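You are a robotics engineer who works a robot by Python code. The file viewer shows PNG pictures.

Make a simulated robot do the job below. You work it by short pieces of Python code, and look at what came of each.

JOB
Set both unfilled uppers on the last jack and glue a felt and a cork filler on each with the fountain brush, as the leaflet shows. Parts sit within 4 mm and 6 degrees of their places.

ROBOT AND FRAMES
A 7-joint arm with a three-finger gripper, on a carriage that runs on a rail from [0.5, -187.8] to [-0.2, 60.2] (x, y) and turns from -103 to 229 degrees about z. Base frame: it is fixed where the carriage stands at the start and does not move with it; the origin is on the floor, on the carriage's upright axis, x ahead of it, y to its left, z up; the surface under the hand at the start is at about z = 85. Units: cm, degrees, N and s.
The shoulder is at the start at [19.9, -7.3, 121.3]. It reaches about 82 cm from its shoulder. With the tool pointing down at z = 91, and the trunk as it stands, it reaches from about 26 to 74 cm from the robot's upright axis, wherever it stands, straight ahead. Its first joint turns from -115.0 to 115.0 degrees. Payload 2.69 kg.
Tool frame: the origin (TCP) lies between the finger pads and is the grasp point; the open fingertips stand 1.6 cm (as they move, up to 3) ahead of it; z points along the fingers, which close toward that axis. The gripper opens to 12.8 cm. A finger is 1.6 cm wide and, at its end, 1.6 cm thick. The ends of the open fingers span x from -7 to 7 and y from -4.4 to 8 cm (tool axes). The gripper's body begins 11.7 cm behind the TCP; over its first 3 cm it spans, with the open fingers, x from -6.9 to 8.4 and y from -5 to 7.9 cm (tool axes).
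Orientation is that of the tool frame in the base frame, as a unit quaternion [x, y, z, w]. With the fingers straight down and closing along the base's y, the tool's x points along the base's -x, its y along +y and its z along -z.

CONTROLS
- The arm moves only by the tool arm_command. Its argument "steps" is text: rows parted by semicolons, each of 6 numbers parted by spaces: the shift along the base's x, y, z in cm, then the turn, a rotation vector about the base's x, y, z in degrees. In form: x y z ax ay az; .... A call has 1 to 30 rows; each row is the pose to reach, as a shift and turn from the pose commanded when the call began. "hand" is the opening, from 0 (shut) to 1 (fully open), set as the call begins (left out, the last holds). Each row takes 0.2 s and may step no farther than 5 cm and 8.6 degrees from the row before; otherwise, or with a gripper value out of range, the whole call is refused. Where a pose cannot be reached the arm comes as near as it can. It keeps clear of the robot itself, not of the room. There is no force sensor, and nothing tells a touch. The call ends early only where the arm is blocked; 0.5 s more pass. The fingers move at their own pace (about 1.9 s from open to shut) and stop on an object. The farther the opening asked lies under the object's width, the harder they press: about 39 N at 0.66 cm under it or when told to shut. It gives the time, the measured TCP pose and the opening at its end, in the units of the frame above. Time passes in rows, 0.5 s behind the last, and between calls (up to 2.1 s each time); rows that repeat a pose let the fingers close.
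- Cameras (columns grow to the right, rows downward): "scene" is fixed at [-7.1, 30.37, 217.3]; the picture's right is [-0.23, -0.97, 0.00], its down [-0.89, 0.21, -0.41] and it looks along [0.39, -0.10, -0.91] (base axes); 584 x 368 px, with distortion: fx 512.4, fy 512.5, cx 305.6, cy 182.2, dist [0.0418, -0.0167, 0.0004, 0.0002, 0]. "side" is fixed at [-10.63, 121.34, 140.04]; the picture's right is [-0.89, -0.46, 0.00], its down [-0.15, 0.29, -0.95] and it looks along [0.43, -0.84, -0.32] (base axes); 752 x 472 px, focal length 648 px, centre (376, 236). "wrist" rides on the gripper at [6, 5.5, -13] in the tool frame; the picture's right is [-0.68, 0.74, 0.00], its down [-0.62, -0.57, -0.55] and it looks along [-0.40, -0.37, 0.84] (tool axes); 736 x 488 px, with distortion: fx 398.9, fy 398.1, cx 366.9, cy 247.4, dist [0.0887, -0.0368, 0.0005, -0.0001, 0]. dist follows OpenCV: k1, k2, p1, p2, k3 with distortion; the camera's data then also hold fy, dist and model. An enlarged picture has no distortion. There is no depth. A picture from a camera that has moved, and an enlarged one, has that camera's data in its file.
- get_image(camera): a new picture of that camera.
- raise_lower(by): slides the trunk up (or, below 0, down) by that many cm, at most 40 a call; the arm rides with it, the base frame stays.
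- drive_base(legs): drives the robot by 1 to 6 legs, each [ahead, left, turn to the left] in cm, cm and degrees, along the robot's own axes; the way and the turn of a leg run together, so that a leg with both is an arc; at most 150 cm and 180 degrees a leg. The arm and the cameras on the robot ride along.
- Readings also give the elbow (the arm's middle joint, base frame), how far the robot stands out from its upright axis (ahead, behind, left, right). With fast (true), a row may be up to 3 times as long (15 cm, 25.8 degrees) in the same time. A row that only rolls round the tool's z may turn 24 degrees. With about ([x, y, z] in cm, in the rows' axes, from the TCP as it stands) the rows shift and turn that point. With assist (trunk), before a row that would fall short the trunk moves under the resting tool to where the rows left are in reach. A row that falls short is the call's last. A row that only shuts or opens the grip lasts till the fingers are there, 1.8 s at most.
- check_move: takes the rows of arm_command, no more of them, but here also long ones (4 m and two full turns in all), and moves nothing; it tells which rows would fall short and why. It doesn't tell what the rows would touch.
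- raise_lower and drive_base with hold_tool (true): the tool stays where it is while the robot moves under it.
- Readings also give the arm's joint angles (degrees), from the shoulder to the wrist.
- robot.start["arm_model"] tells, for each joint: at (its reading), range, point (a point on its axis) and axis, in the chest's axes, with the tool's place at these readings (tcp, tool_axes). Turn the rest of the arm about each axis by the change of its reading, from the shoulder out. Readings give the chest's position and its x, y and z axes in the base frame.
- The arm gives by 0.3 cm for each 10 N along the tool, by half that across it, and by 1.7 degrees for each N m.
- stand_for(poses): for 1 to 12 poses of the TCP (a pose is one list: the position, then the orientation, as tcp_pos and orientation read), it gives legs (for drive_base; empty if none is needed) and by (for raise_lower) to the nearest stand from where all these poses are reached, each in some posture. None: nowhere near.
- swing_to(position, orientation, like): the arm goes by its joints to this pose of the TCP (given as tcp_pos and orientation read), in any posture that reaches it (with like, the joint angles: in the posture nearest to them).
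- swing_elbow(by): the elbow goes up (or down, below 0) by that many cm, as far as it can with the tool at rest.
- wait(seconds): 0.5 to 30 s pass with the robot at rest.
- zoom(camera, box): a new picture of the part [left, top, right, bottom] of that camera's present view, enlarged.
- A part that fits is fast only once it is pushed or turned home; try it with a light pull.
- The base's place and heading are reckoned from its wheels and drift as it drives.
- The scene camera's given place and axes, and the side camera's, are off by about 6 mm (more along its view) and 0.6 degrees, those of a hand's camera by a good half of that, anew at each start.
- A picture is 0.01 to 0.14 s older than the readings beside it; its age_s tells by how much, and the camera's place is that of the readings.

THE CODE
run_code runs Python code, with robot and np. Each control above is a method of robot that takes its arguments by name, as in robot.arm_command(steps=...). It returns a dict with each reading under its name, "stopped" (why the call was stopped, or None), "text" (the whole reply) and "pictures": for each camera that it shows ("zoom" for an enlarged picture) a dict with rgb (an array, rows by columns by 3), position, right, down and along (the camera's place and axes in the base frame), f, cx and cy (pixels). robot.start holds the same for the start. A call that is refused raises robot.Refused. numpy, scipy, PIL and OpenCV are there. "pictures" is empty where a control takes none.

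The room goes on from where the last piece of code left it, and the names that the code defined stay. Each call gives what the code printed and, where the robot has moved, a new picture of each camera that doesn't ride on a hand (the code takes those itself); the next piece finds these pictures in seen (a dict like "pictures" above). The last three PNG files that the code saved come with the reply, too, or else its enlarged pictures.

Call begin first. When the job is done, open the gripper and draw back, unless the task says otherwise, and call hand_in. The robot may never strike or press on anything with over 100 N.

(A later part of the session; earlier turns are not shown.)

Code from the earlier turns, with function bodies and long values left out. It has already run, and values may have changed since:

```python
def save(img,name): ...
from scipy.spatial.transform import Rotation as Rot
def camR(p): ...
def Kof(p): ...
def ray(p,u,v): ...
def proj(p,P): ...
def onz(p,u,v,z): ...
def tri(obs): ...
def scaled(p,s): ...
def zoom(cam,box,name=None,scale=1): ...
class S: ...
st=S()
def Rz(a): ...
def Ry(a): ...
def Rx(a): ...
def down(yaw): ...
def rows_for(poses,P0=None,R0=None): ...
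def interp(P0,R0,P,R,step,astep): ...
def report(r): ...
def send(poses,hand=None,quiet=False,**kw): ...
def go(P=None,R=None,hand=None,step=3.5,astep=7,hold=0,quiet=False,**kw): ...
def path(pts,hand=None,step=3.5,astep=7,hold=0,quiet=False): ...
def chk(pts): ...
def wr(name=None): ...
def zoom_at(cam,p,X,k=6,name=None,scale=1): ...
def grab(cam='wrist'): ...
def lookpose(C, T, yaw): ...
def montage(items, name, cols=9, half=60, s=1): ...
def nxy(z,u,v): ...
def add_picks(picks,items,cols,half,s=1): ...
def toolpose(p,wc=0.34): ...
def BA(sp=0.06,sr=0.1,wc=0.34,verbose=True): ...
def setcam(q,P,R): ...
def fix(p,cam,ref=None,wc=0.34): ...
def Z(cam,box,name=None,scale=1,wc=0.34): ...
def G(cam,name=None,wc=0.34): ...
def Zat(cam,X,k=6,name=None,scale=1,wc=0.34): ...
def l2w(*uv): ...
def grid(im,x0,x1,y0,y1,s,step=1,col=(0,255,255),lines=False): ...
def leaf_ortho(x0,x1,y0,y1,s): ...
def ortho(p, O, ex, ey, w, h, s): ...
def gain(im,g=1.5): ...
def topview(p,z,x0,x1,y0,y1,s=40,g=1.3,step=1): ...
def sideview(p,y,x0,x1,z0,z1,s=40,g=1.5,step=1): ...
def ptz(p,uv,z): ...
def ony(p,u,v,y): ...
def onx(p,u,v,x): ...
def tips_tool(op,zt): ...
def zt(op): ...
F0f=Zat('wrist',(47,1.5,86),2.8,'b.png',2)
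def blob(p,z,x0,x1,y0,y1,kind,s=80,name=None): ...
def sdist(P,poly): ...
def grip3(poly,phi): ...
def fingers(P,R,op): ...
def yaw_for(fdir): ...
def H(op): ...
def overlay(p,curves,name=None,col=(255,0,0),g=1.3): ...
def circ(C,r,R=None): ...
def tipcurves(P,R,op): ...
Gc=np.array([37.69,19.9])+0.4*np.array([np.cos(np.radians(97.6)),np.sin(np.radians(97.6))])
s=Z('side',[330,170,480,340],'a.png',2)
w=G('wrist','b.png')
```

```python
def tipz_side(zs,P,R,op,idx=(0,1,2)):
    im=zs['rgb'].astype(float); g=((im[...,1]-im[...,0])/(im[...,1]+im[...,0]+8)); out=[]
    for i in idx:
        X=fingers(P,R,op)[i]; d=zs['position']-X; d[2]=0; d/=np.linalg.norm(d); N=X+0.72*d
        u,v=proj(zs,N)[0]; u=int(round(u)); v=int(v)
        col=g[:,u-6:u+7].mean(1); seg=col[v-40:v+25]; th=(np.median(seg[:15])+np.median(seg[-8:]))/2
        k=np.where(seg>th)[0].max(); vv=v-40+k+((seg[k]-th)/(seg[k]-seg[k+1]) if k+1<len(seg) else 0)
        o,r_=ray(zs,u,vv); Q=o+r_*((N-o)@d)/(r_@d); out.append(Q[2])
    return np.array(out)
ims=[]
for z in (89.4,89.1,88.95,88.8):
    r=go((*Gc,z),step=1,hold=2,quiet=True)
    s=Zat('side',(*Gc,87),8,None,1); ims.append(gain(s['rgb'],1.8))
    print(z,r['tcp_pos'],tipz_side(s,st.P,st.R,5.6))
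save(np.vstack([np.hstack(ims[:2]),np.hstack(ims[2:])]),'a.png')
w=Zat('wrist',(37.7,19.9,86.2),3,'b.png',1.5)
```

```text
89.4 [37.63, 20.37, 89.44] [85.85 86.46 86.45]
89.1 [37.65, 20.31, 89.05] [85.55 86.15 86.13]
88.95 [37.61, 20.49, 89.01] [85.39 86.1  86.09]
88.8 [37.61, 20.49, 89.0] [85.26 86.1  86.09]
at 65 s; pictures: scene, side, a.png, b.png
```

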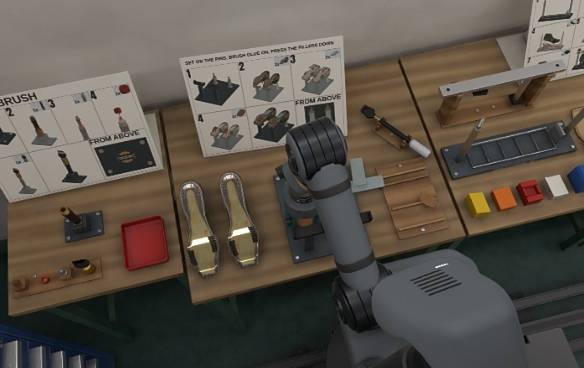

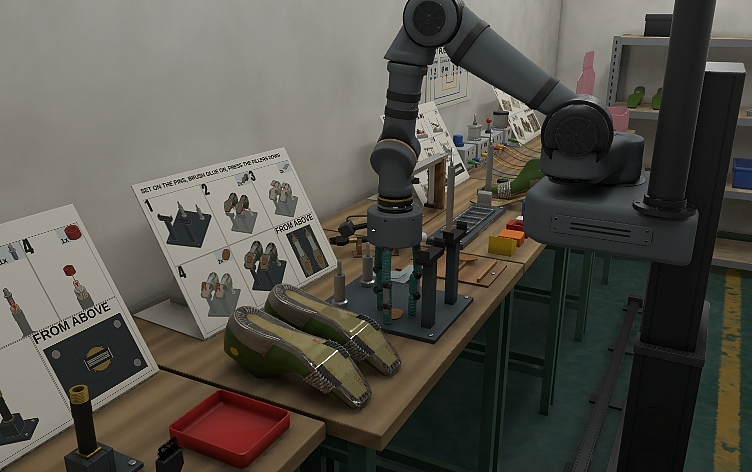

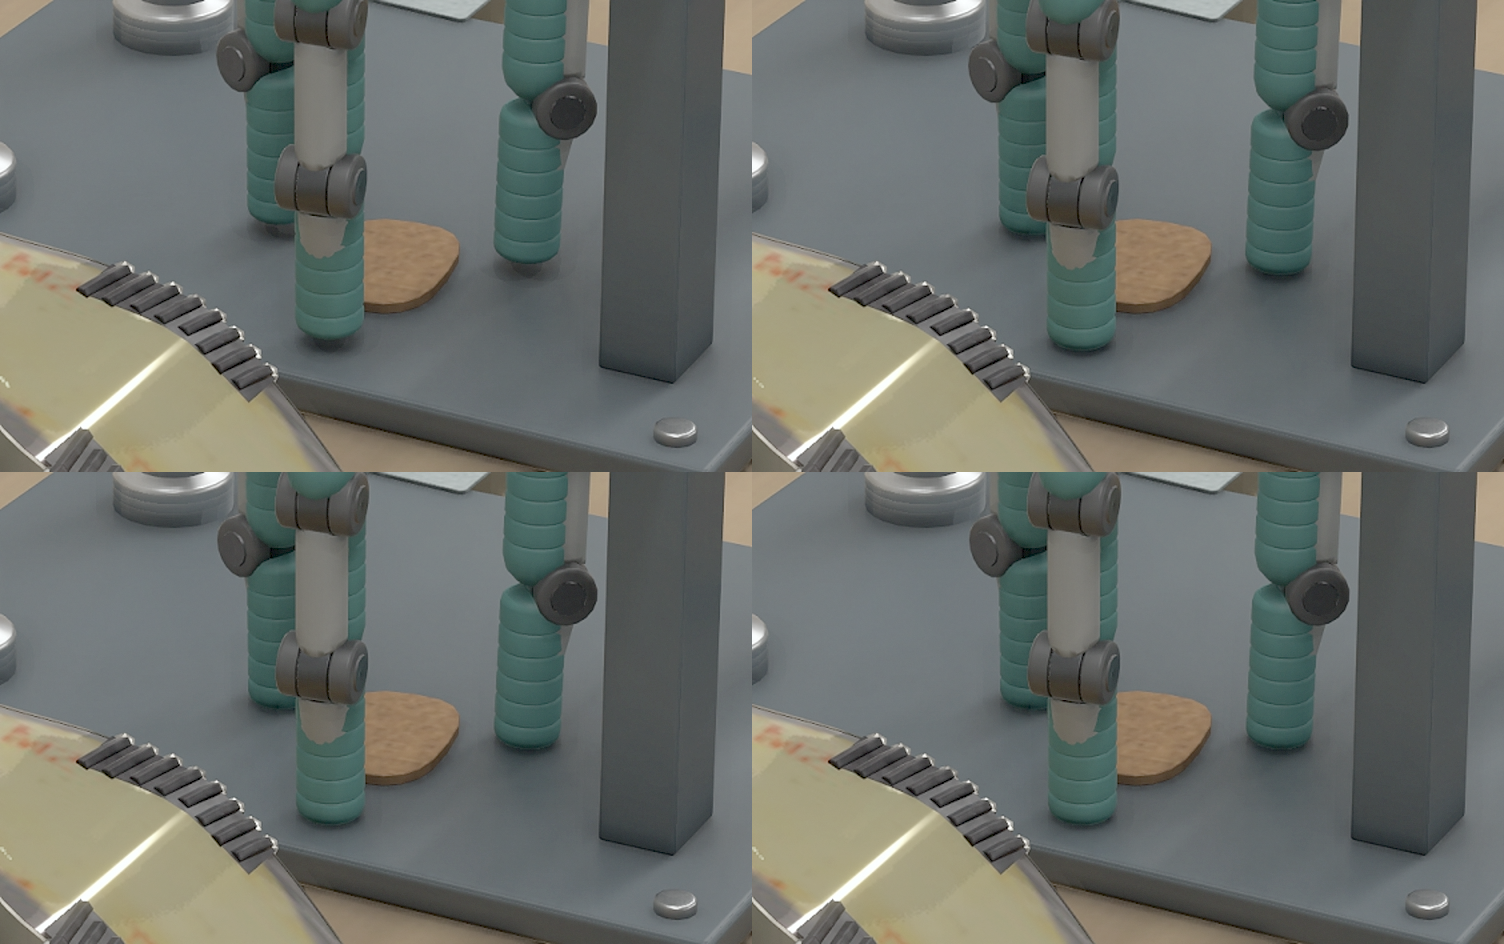

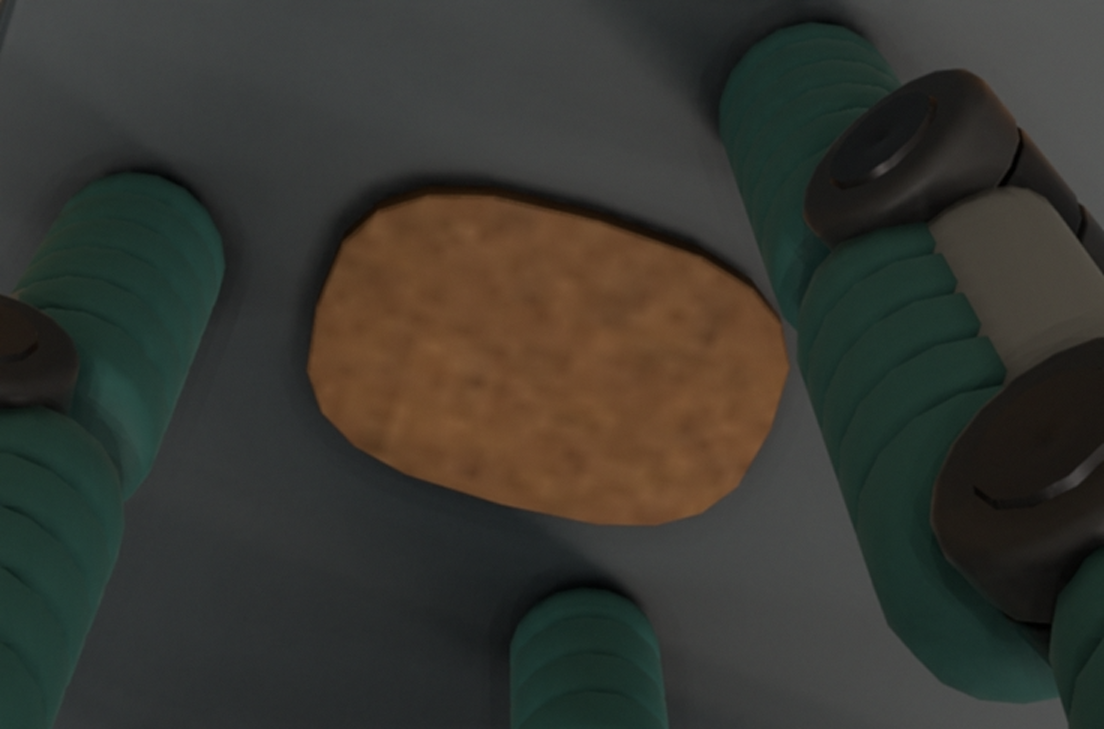

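```python
go((*Gc,88.99),hold=1)
r=go(hand=H(3.5),hold=4)
s0=Zat('side',(*Gc,87),8,None,1)
r=go((*Gc,90.5),step=0.5,hold=2)
s=Zat('side',(*Gc,87),8,None,1); save(np.hstack([gain(s0['rgb'],1.8),gain(s['rgb'],1.8)]),'a.png')
w=Zat('wrist',st.P+[0,0,-2.8],3,'b.png',1.5)
```

```text
t=65.3 tcp [37.61 20.49 89.01] err [-0.03  0.19  0.02] rerr [ 0.    0.   -0.19] open 5.59 J [-82.1, 72.9, 47.5, 125.5, -1.9, 8.1, 119.5] stopped None
t=67.1 tcp [37.62 20.5  89.03] err [-0.02  0.2   0.04] rerr [ 0.    0.   -0.19] open 3.81 J [-82.0, 72.8, 47.5, 125.5, -1.7, 8.2, 119.2] stopped None
t=68.4 tcp [37.6  20.39 90.52] err [-0.04  0.09  0.02] rerr [ 0.    0.   -0.03] open 3.81 J [-81.7, 72.4, 44.4, 126.5, -2.4, 10.4, 118.9] stopped None
at 68 s; pictures: scene, side, a.png, b.png
```

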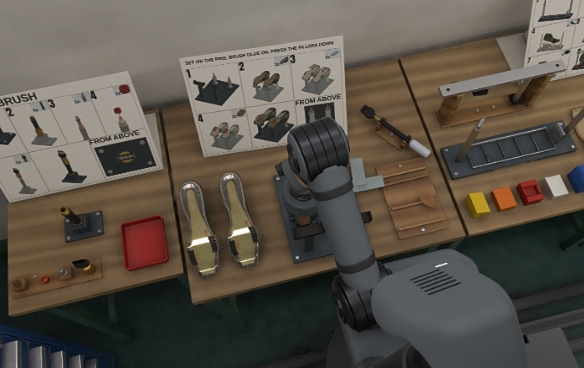

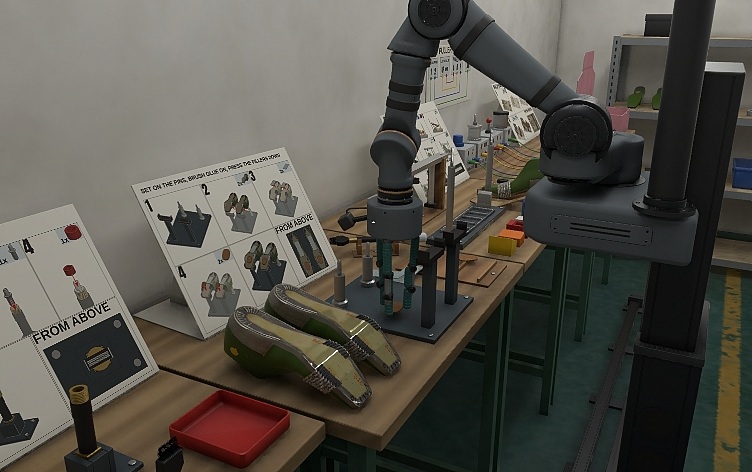

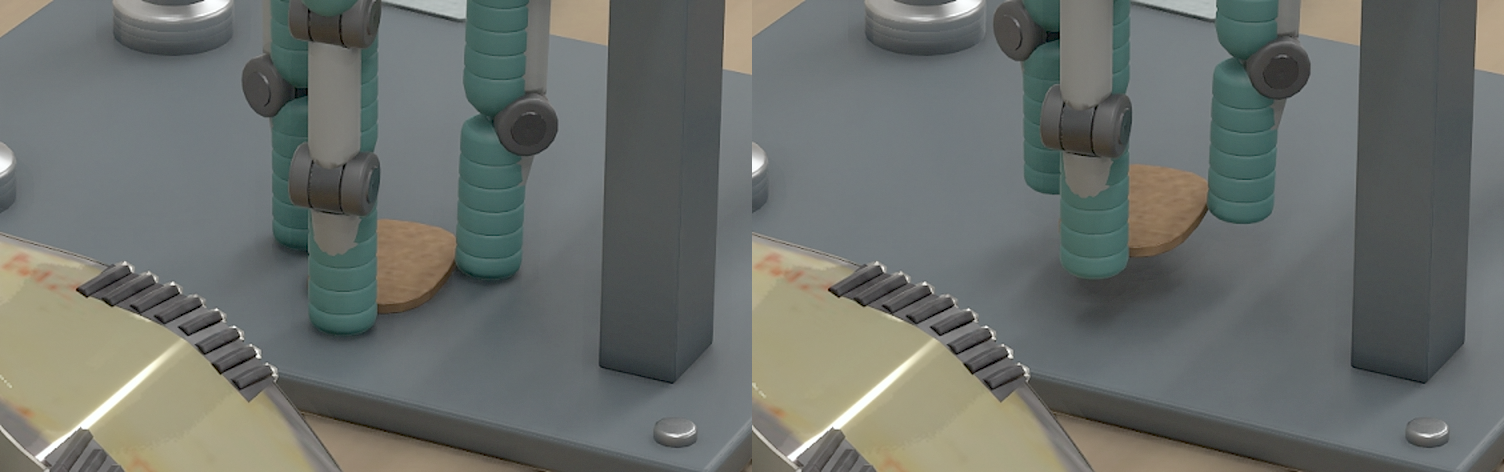

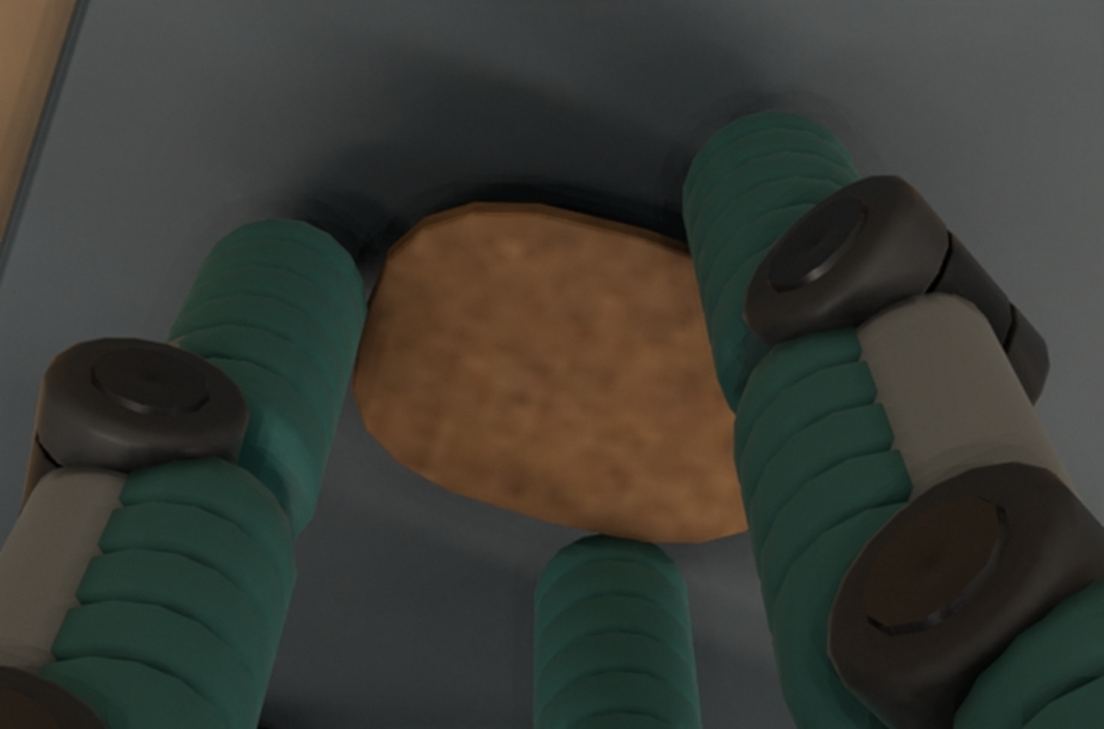

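```python
pts=[((38.5,20,96),st.R),((42,18,108),st.R),((43.2,-11,108),down(-30)),((43.2,-11,92),down(-30))]
chk(pts)
path(pts[:3],step=3,astep=6)
path(pts[3:],step=2.5,hold=1)
w=G('wrist','a.png'); s=Z('side',[380,170,520,300],'b.png',2)
```

```text
every row is in reach
t=73.1 tcp [ 43.18 -10.99 107.99] err [-0.02  0.01 -0.01] rerr [ 0.14  0.08 -0.27] open 3.81 J [-27.6, 65.6, 14.2, 120.1, -14.1, 53.4, -22.0] stopped None
t=75.2 tcp [ 43.31 -10.88  91.85] err [ 0.11  0.12 -0.15] rerr [-0.11  0.03 -0.02] open 3.81 J [-35.4, 74.6, 43.2, 122.0, -4.6, 17.1, -13.3] stopped None
at 75 s; pictures: scene, side, a.png, b.png
```

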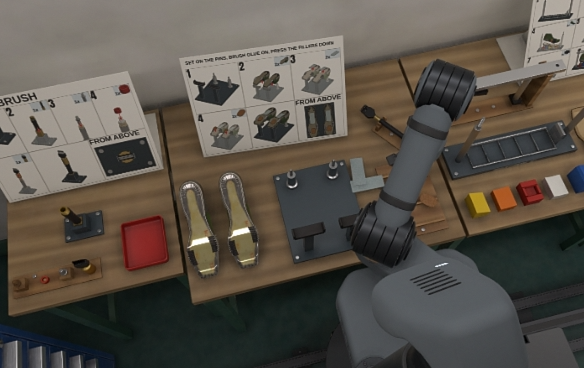

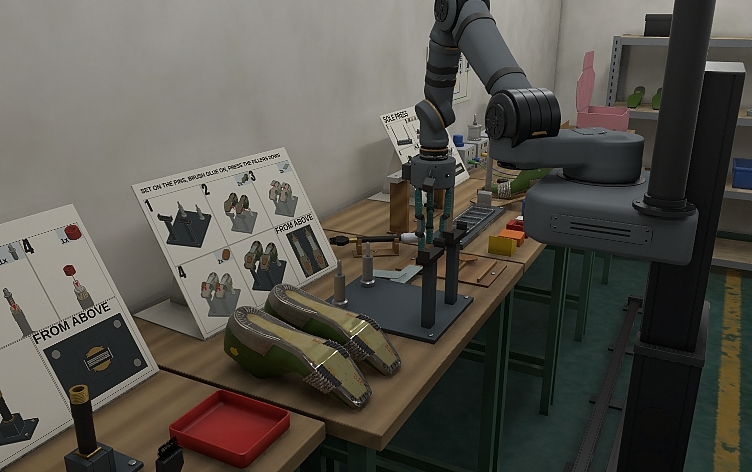

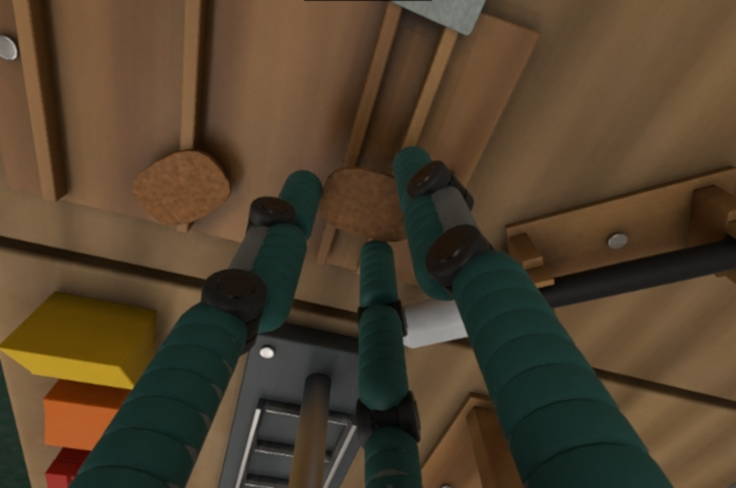

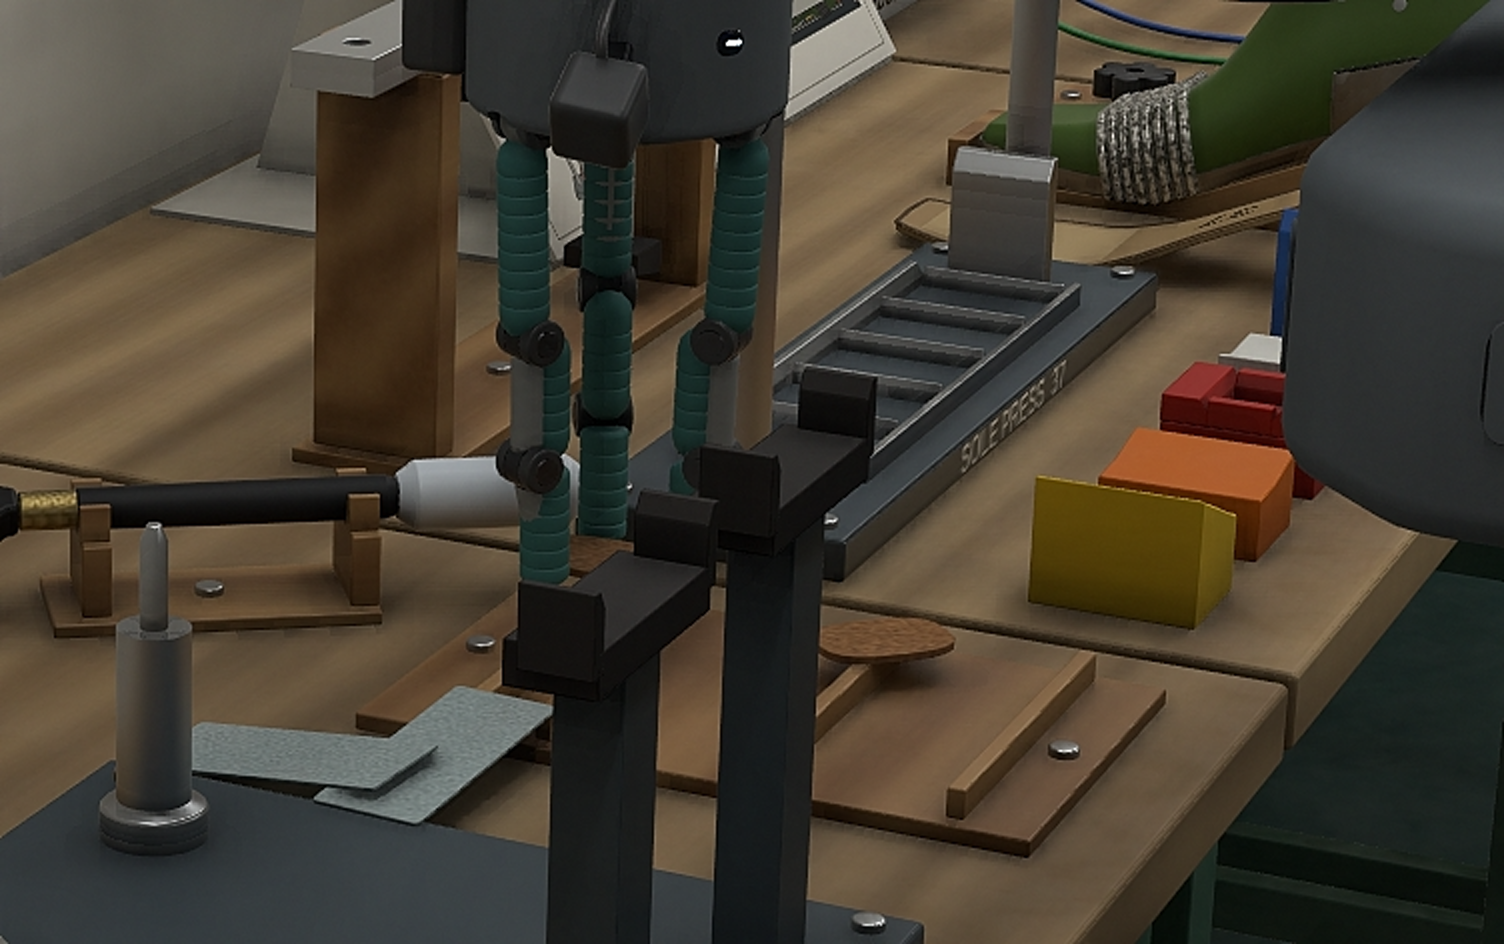

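```python
def touch(dirv,maxd,step=0.12,lim=0.25,verbose=True):
    dirv=np.array(dirv,float); dirv/=np.linalg.norm(dirv); P0=st.P.copy(); prev=np.array(st.last['tcp_pos']); d=0
    while d<maxd-1e-6:
        d+=step; r=go(P0+dirv*d,quiet=True); P=np.array(r['tcp_pos']); e=(st.P-P)@dirv; mv=np.linalg.norm(P-prev); prev=P
        if verbose: print('cmd',st.P,'read',P,'lag %.2f moved %.2f'%(e,mv),(Rot.from_quat(r['orientation'])*st.R.inv()).as_rotvec(degrees=True),r['opening'])
        if mv<0.035 or e>lim: return True
    return False
go((43.15,-11,90.0),step=1,hold=1)
print(touch((0,0,-1),0.8))
w=Zat('wrist',st.P+[0,0,-2.8],3,'a.png',1.5)
```

```text
t=76.4 tcp [ 43.26 -10.83  89.85] err [ 0.11  0.17 -0.15] rerr [-0.11  0.03 -0.02] open 3.81 J [-35.7, 75.0, 47.0, 121.2, -3.8, 13.7, -12.5] stopped None
cmd [ 43.15 -11.    89.88] read [ 43.19 -10.86  89.71] lag -0.17 moved 0.16 [-0.11  0.03 -0.02] 3.81
cmd [ 43.15 -11.    89.76] read [ 43.42 -10.91  89.71] lag -0.05 moved 0.24 [-0.11  0.03 -0.02] 3.81
cmd [ 43.15 -11.    89.64] read [ 43.15 -10.9   89.7 ] lag 0.06 moved 0.27 [-0.11  0.03 -0.02] 3.81
cmd [ 43.15 -11.    89.52] read [ 43.14 -10.9   89.7 ] lag 0.18 moved 0.01 [-0.11  0.03 -0.02] 3.81
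True
at 78 s; pictures: scene, side, a.png
```

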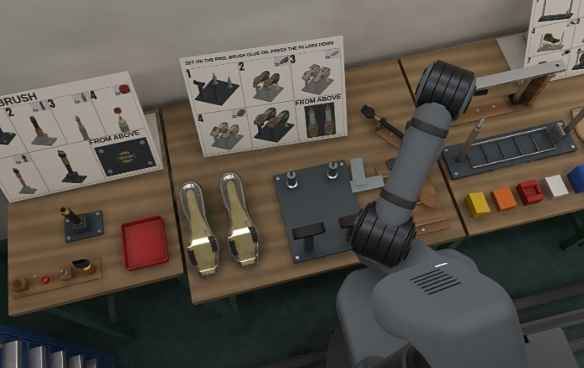

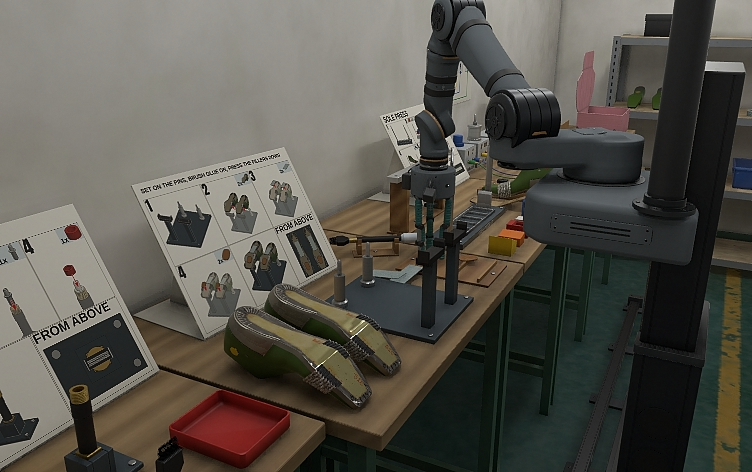

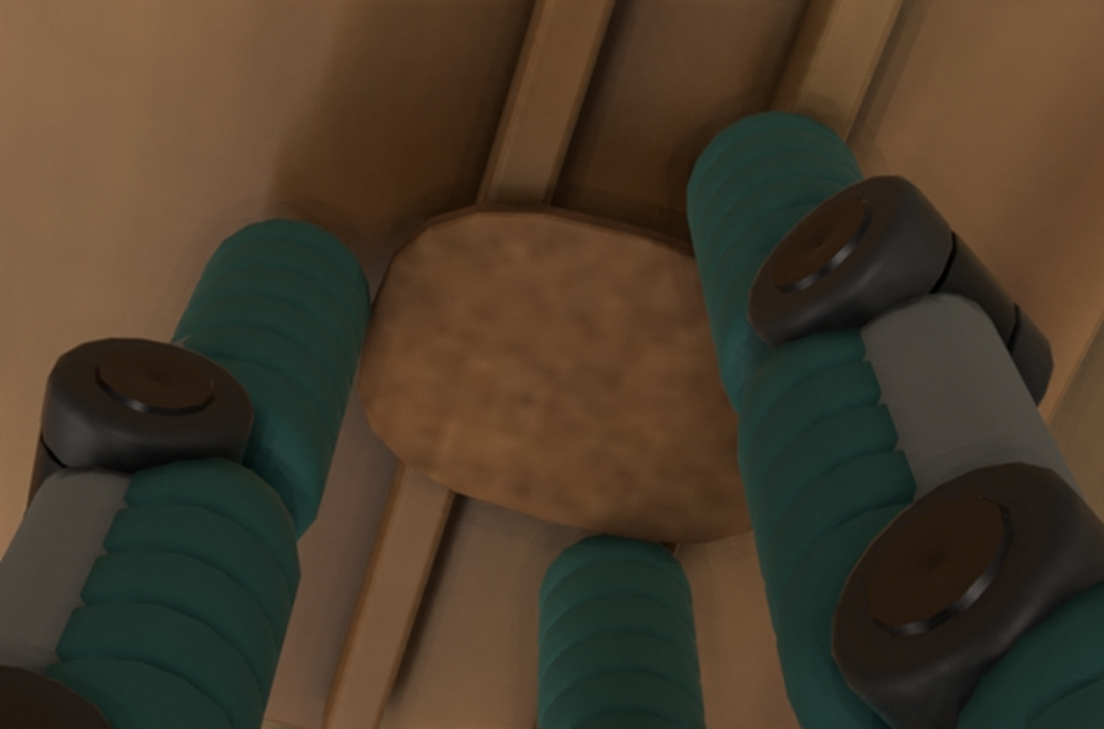

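```python
go((43.15,-11,89.8),quiet=True)
go(hand=H(5.2),hold=3)
go((43.15,-11,99),step=2.5)
w=G('wrist','a.png')
chk([((46,2,106),down(0)),((46,4,106),down(55))])
path([((46,2,106),down(0)),((46,4,106),down(55))],hand=H(10),hold=2)
w=Zat('wrist',(47,1.5,86),2.8,'b.png',2); w1=w
s1=Z('side',[355,250,430,297],'c.png',2)
```

```text
t=79.9 tcp [ 43.21 -10.87  89.77] err [ 0.06  0.13 -0.03] rerr [-0.11  0.03 -0.02] open 5.18 J [-35.6, 75.0, 47.2, 121.2, -3.7, 13.4, -12.5] stopped None
t=81.2 tcp [ 43.17 -11.05  98.97] err [ 0.02 -0.05 -0.03] rerr [-0.11  0.03 -0.02] open 5.18 J [-32.5, 71.5, 29.8, 123.7, -7.9, 30.7, -16.8] stopped None
every row is in reach
t=84.4 tcp [ 46.05   4.14 105.92] err [ 0.05  0.14 -0.08] rerr [ 0.15 -0.05  0.18] open 10.03 J [-37.2, 48.4, 14.4, 126.3, -11.8, 45.6, -78.3] stopped None
at 84 s; pictures: scene, side, a.png, b.png, c.png
```

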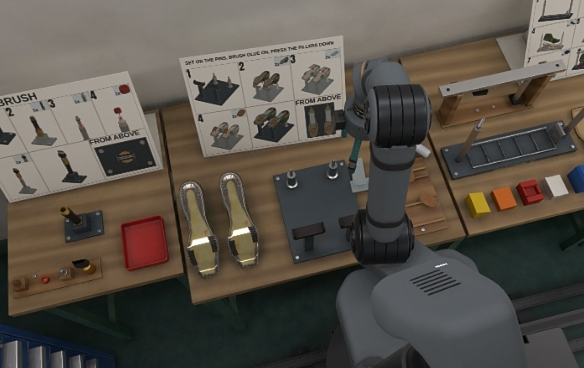

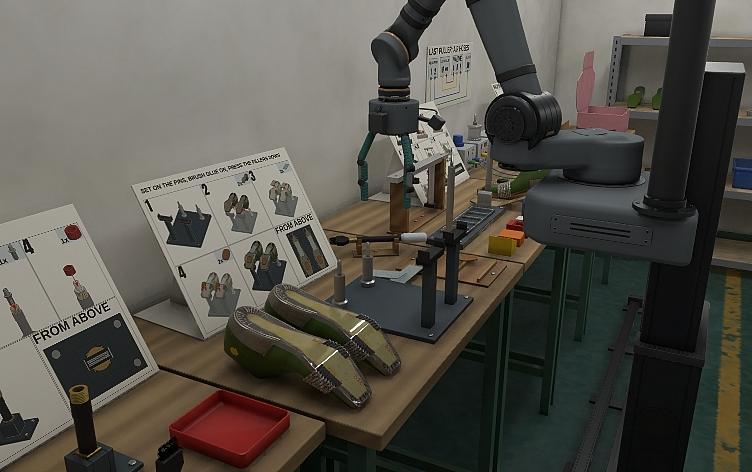

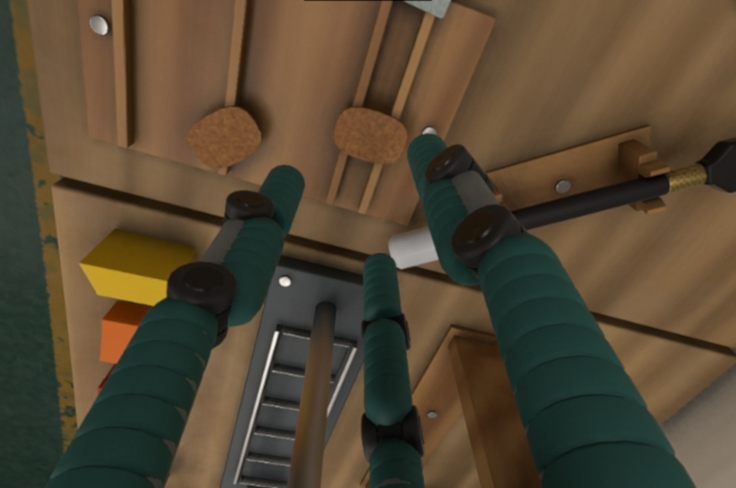

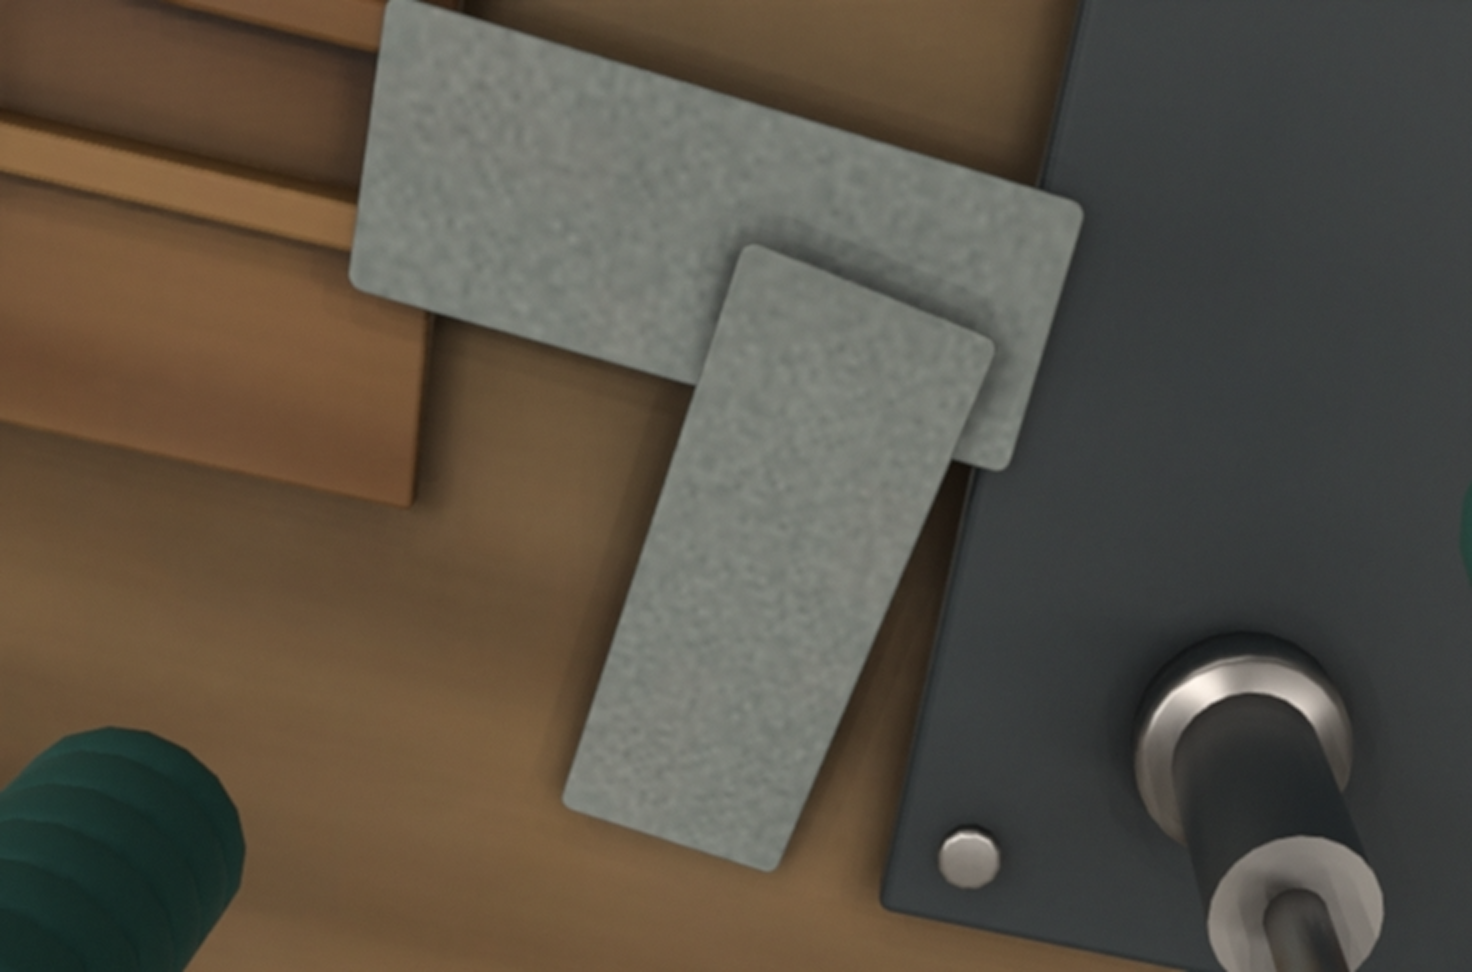

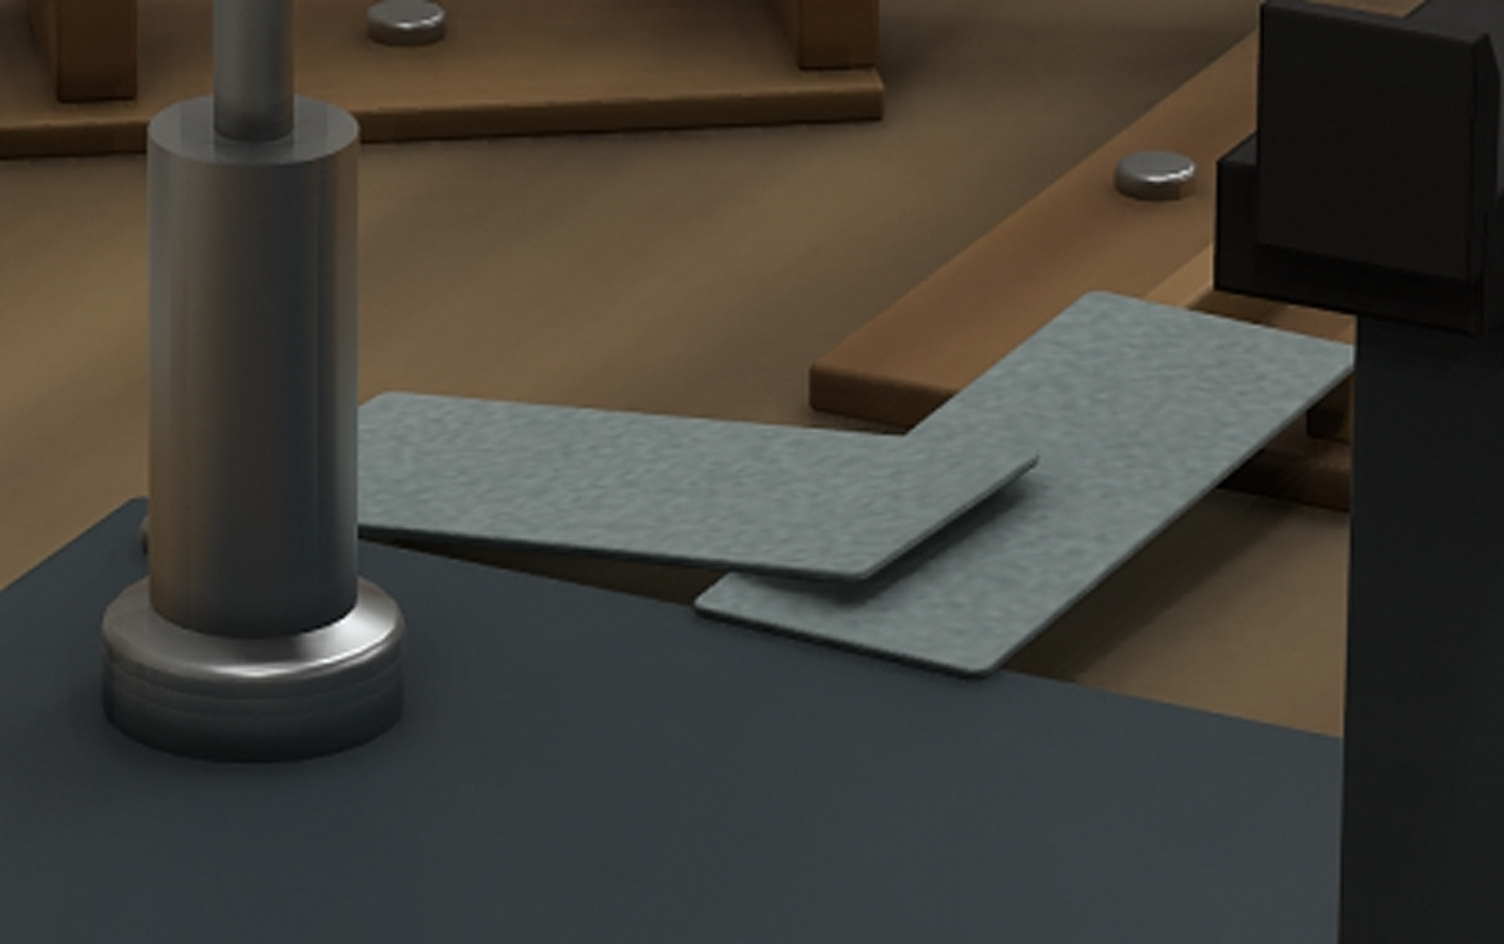

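```python
def zt(op): return 3.0-(7.09-np.sqrt(7.09**2-((op-4.3)/2)**2))
for n,a,b in [('top nr',(744,240),(1043,452)),('top nl',(999,341),(862,575)),('top fr',(559,804),(390,391)),('low lo+y',(1087,203),(987,673)),('low hi+y',(1006,475),(692,603)),('low hi-y',(346,285),(1095,288))]:
    print(n,*tri([(w1,*a),(s1,*b)]))
print(tri([(w1,970,859),(F0f,982,771)]),onz(w1,970,859,86.25))
def tilt_toward(bearing,ang):
    # rotation that leans a downward tool's z toward this bearing
    b=np.radians(bearing); return Rot.from_rotvec(np.radians(ang)*np.array([np.sin(b),-np.cos(b),0]))
Rp=tilt_toward(85,18)*down(55); print(Rp.apply([0,0,1]))
a=np.radians(330); rim=np.array([6.6*np.cos(a),6.6*np.sin(a),zt(10)])
def Pp(X): return np.array(X,float)-Rp.apply(rim)
print(fingers(Pp((47.4,4.3,85.95)),Rp,10),Pp((47.4,4.3,85.95)))
chk([(Pp((47.4,4.3,98)),Rp),(Pp((47.4,4.3,85.9)),Rp),(Pp((47.4,2,85.8)),Rp)])
go(Pp((47.4,4.35,98)),Rp)
go(Pp((47.4,4.35,87.0)),step=2,hold=2)
w=Zat('wrist',(47.4,3.5,86),3,None,1.5); s=Zat('side',(47.4,3.5,88),6,None,2)
tc=tipcurves(w['TP'],w['TR'],10)
overlay(w,tc,'a.png'); overlay(s,tc,'b.png',g=1.6);
```

```text
top nr [43.69  1.09 86.88] [0.03 0.03]
top nl [44.2   4.63 86.63] [0.05 0.05]
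top fr [52.52 -0.4  85.42] [0.05 0.05]
low lo+y [42.36  5.4  86.15] [0.05 0.05]
low hi+y [45.98  5.16 86.16] [0.06 0.06]
low hi-y [45.37 -3.94 86.76] [0.04 0.04]
(array([51.9 ,  5.99, 85.87]), array([0.03, 0.03])) [51.75  5.98 86.25]
[ 0.03  0.31 -0.95]
[[43.18 13.74 88.89]
 [53.19 12.86 88.89]
 [47.47  5.06 86.2 ]] [47.88  9.81 90.27]
every row is in reach
t=85.5 tcp [ 47.8   10.04 102.22] err [-0.08  0.18 -0.1 ] rerr [-0.16  0.33 -0.11] open 10.03 J [-33.0, 47.2, 23.6, 127.9, 20.3, 41.6, -106.4] stopped None
t=87.3 tcp [47.92 10.07 91.11] err [ 0.04  0.21 -0.21] rerr [-0.09 -0.   -0.26] open 10.03 J [-41.7, 59.0, 46.3, 123.5, 45.9, 26.0, -129.7] stopped None
at 87 s; pictures: scene, side, a.png, b.png
```

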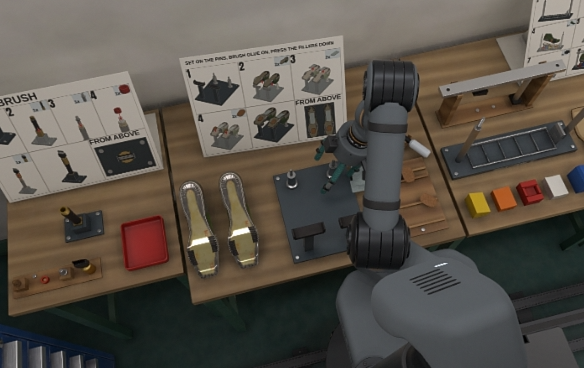

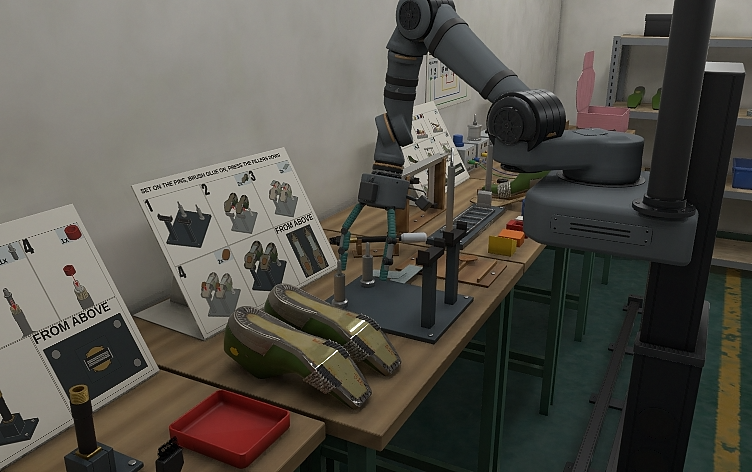

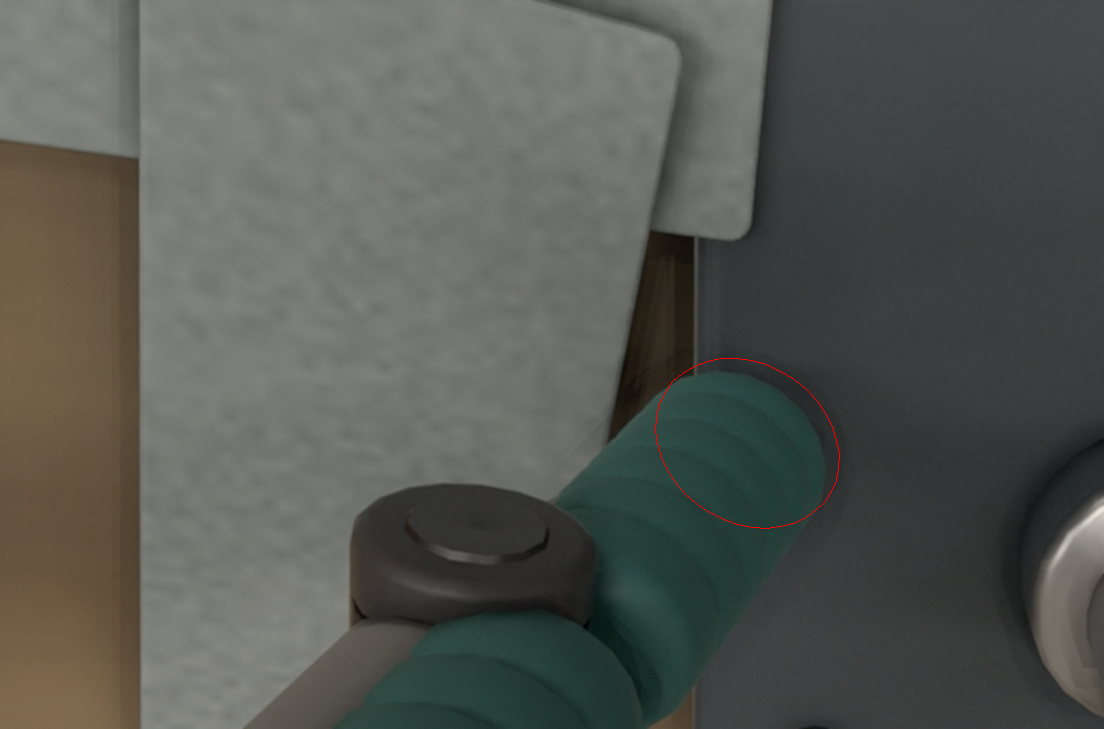

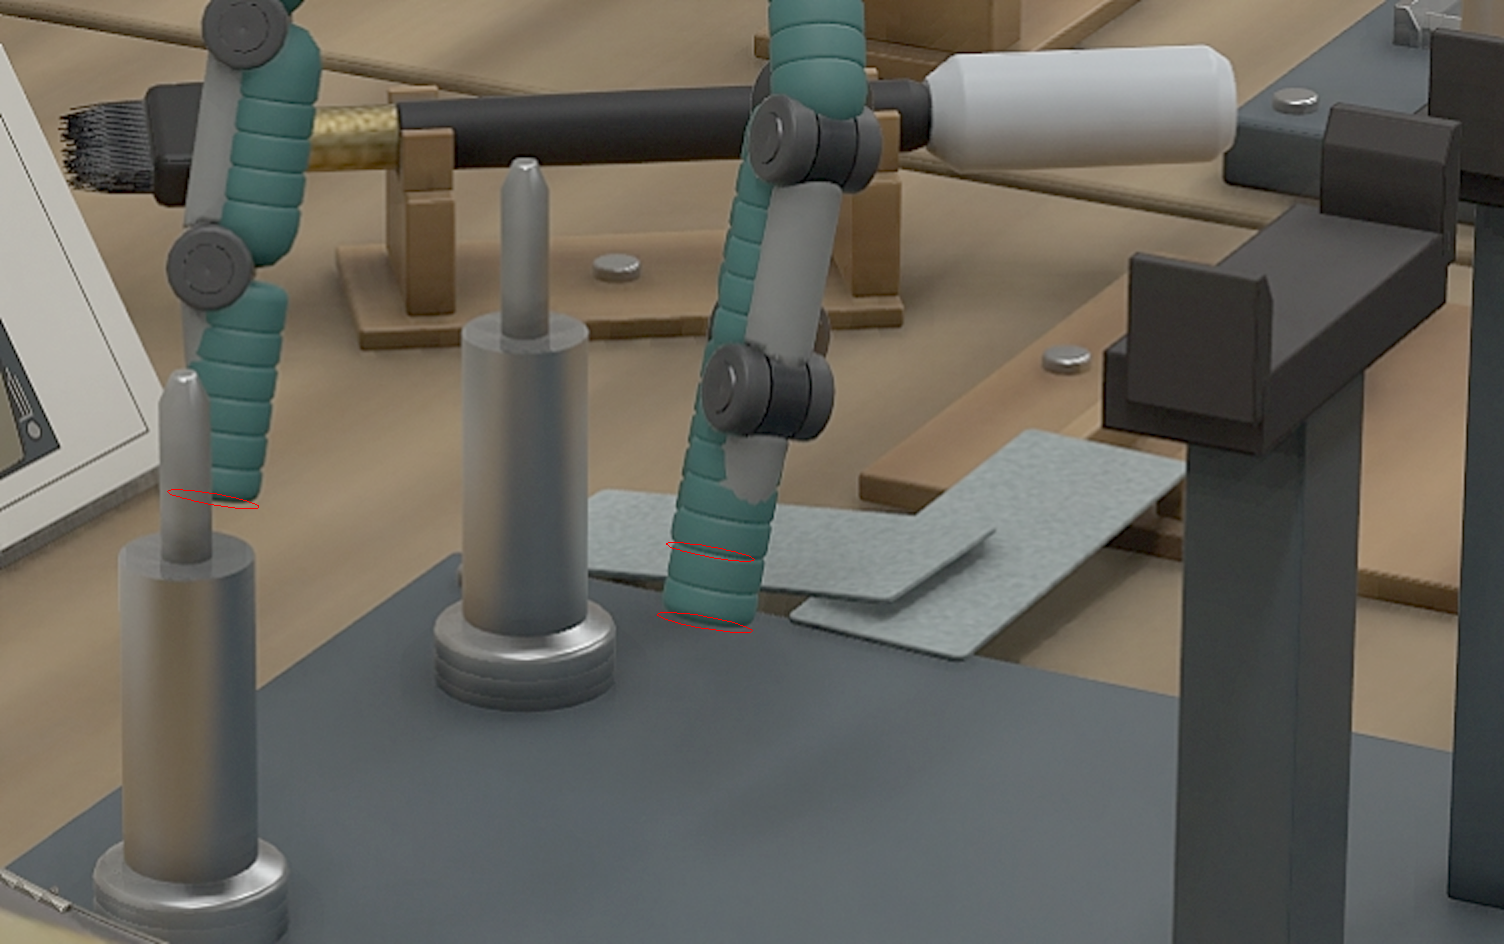

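```python
go(Pp((47.4,4.25,85.98)),step=0.6,hold=1)
path([(Pp((47.4,3.9,85.85)),Rp),(Pp((47.4,3.0,85.75)),Rp)],step=0.25,hold=1)
w=G('wrist','a.png'); s=Zat('side',(47.4,3.5,88),6,'b.png',2)
```

```text
t=88.0 tcp [47.97  9.85 90.28] err [ 0.09  0.09 -0.02] rerr [-0.09 -0.   -0.26] open 10.03 J [-42.8, 60.5, 48.4, 122.3, 47.6, 25.4, -131.6] stopped None
t=89.4 tcp [47.84  8.6  90.04] err [-0.04  0.09 -0.03] rerr [-0.09 -0.   -0.26] open 10.03 J [-41.4, 61.0, 48.9, 121.9, 46.3, 25.6, -132.4] stopped None
at 90 s; pictures: scene, side, a.png, b.png
```

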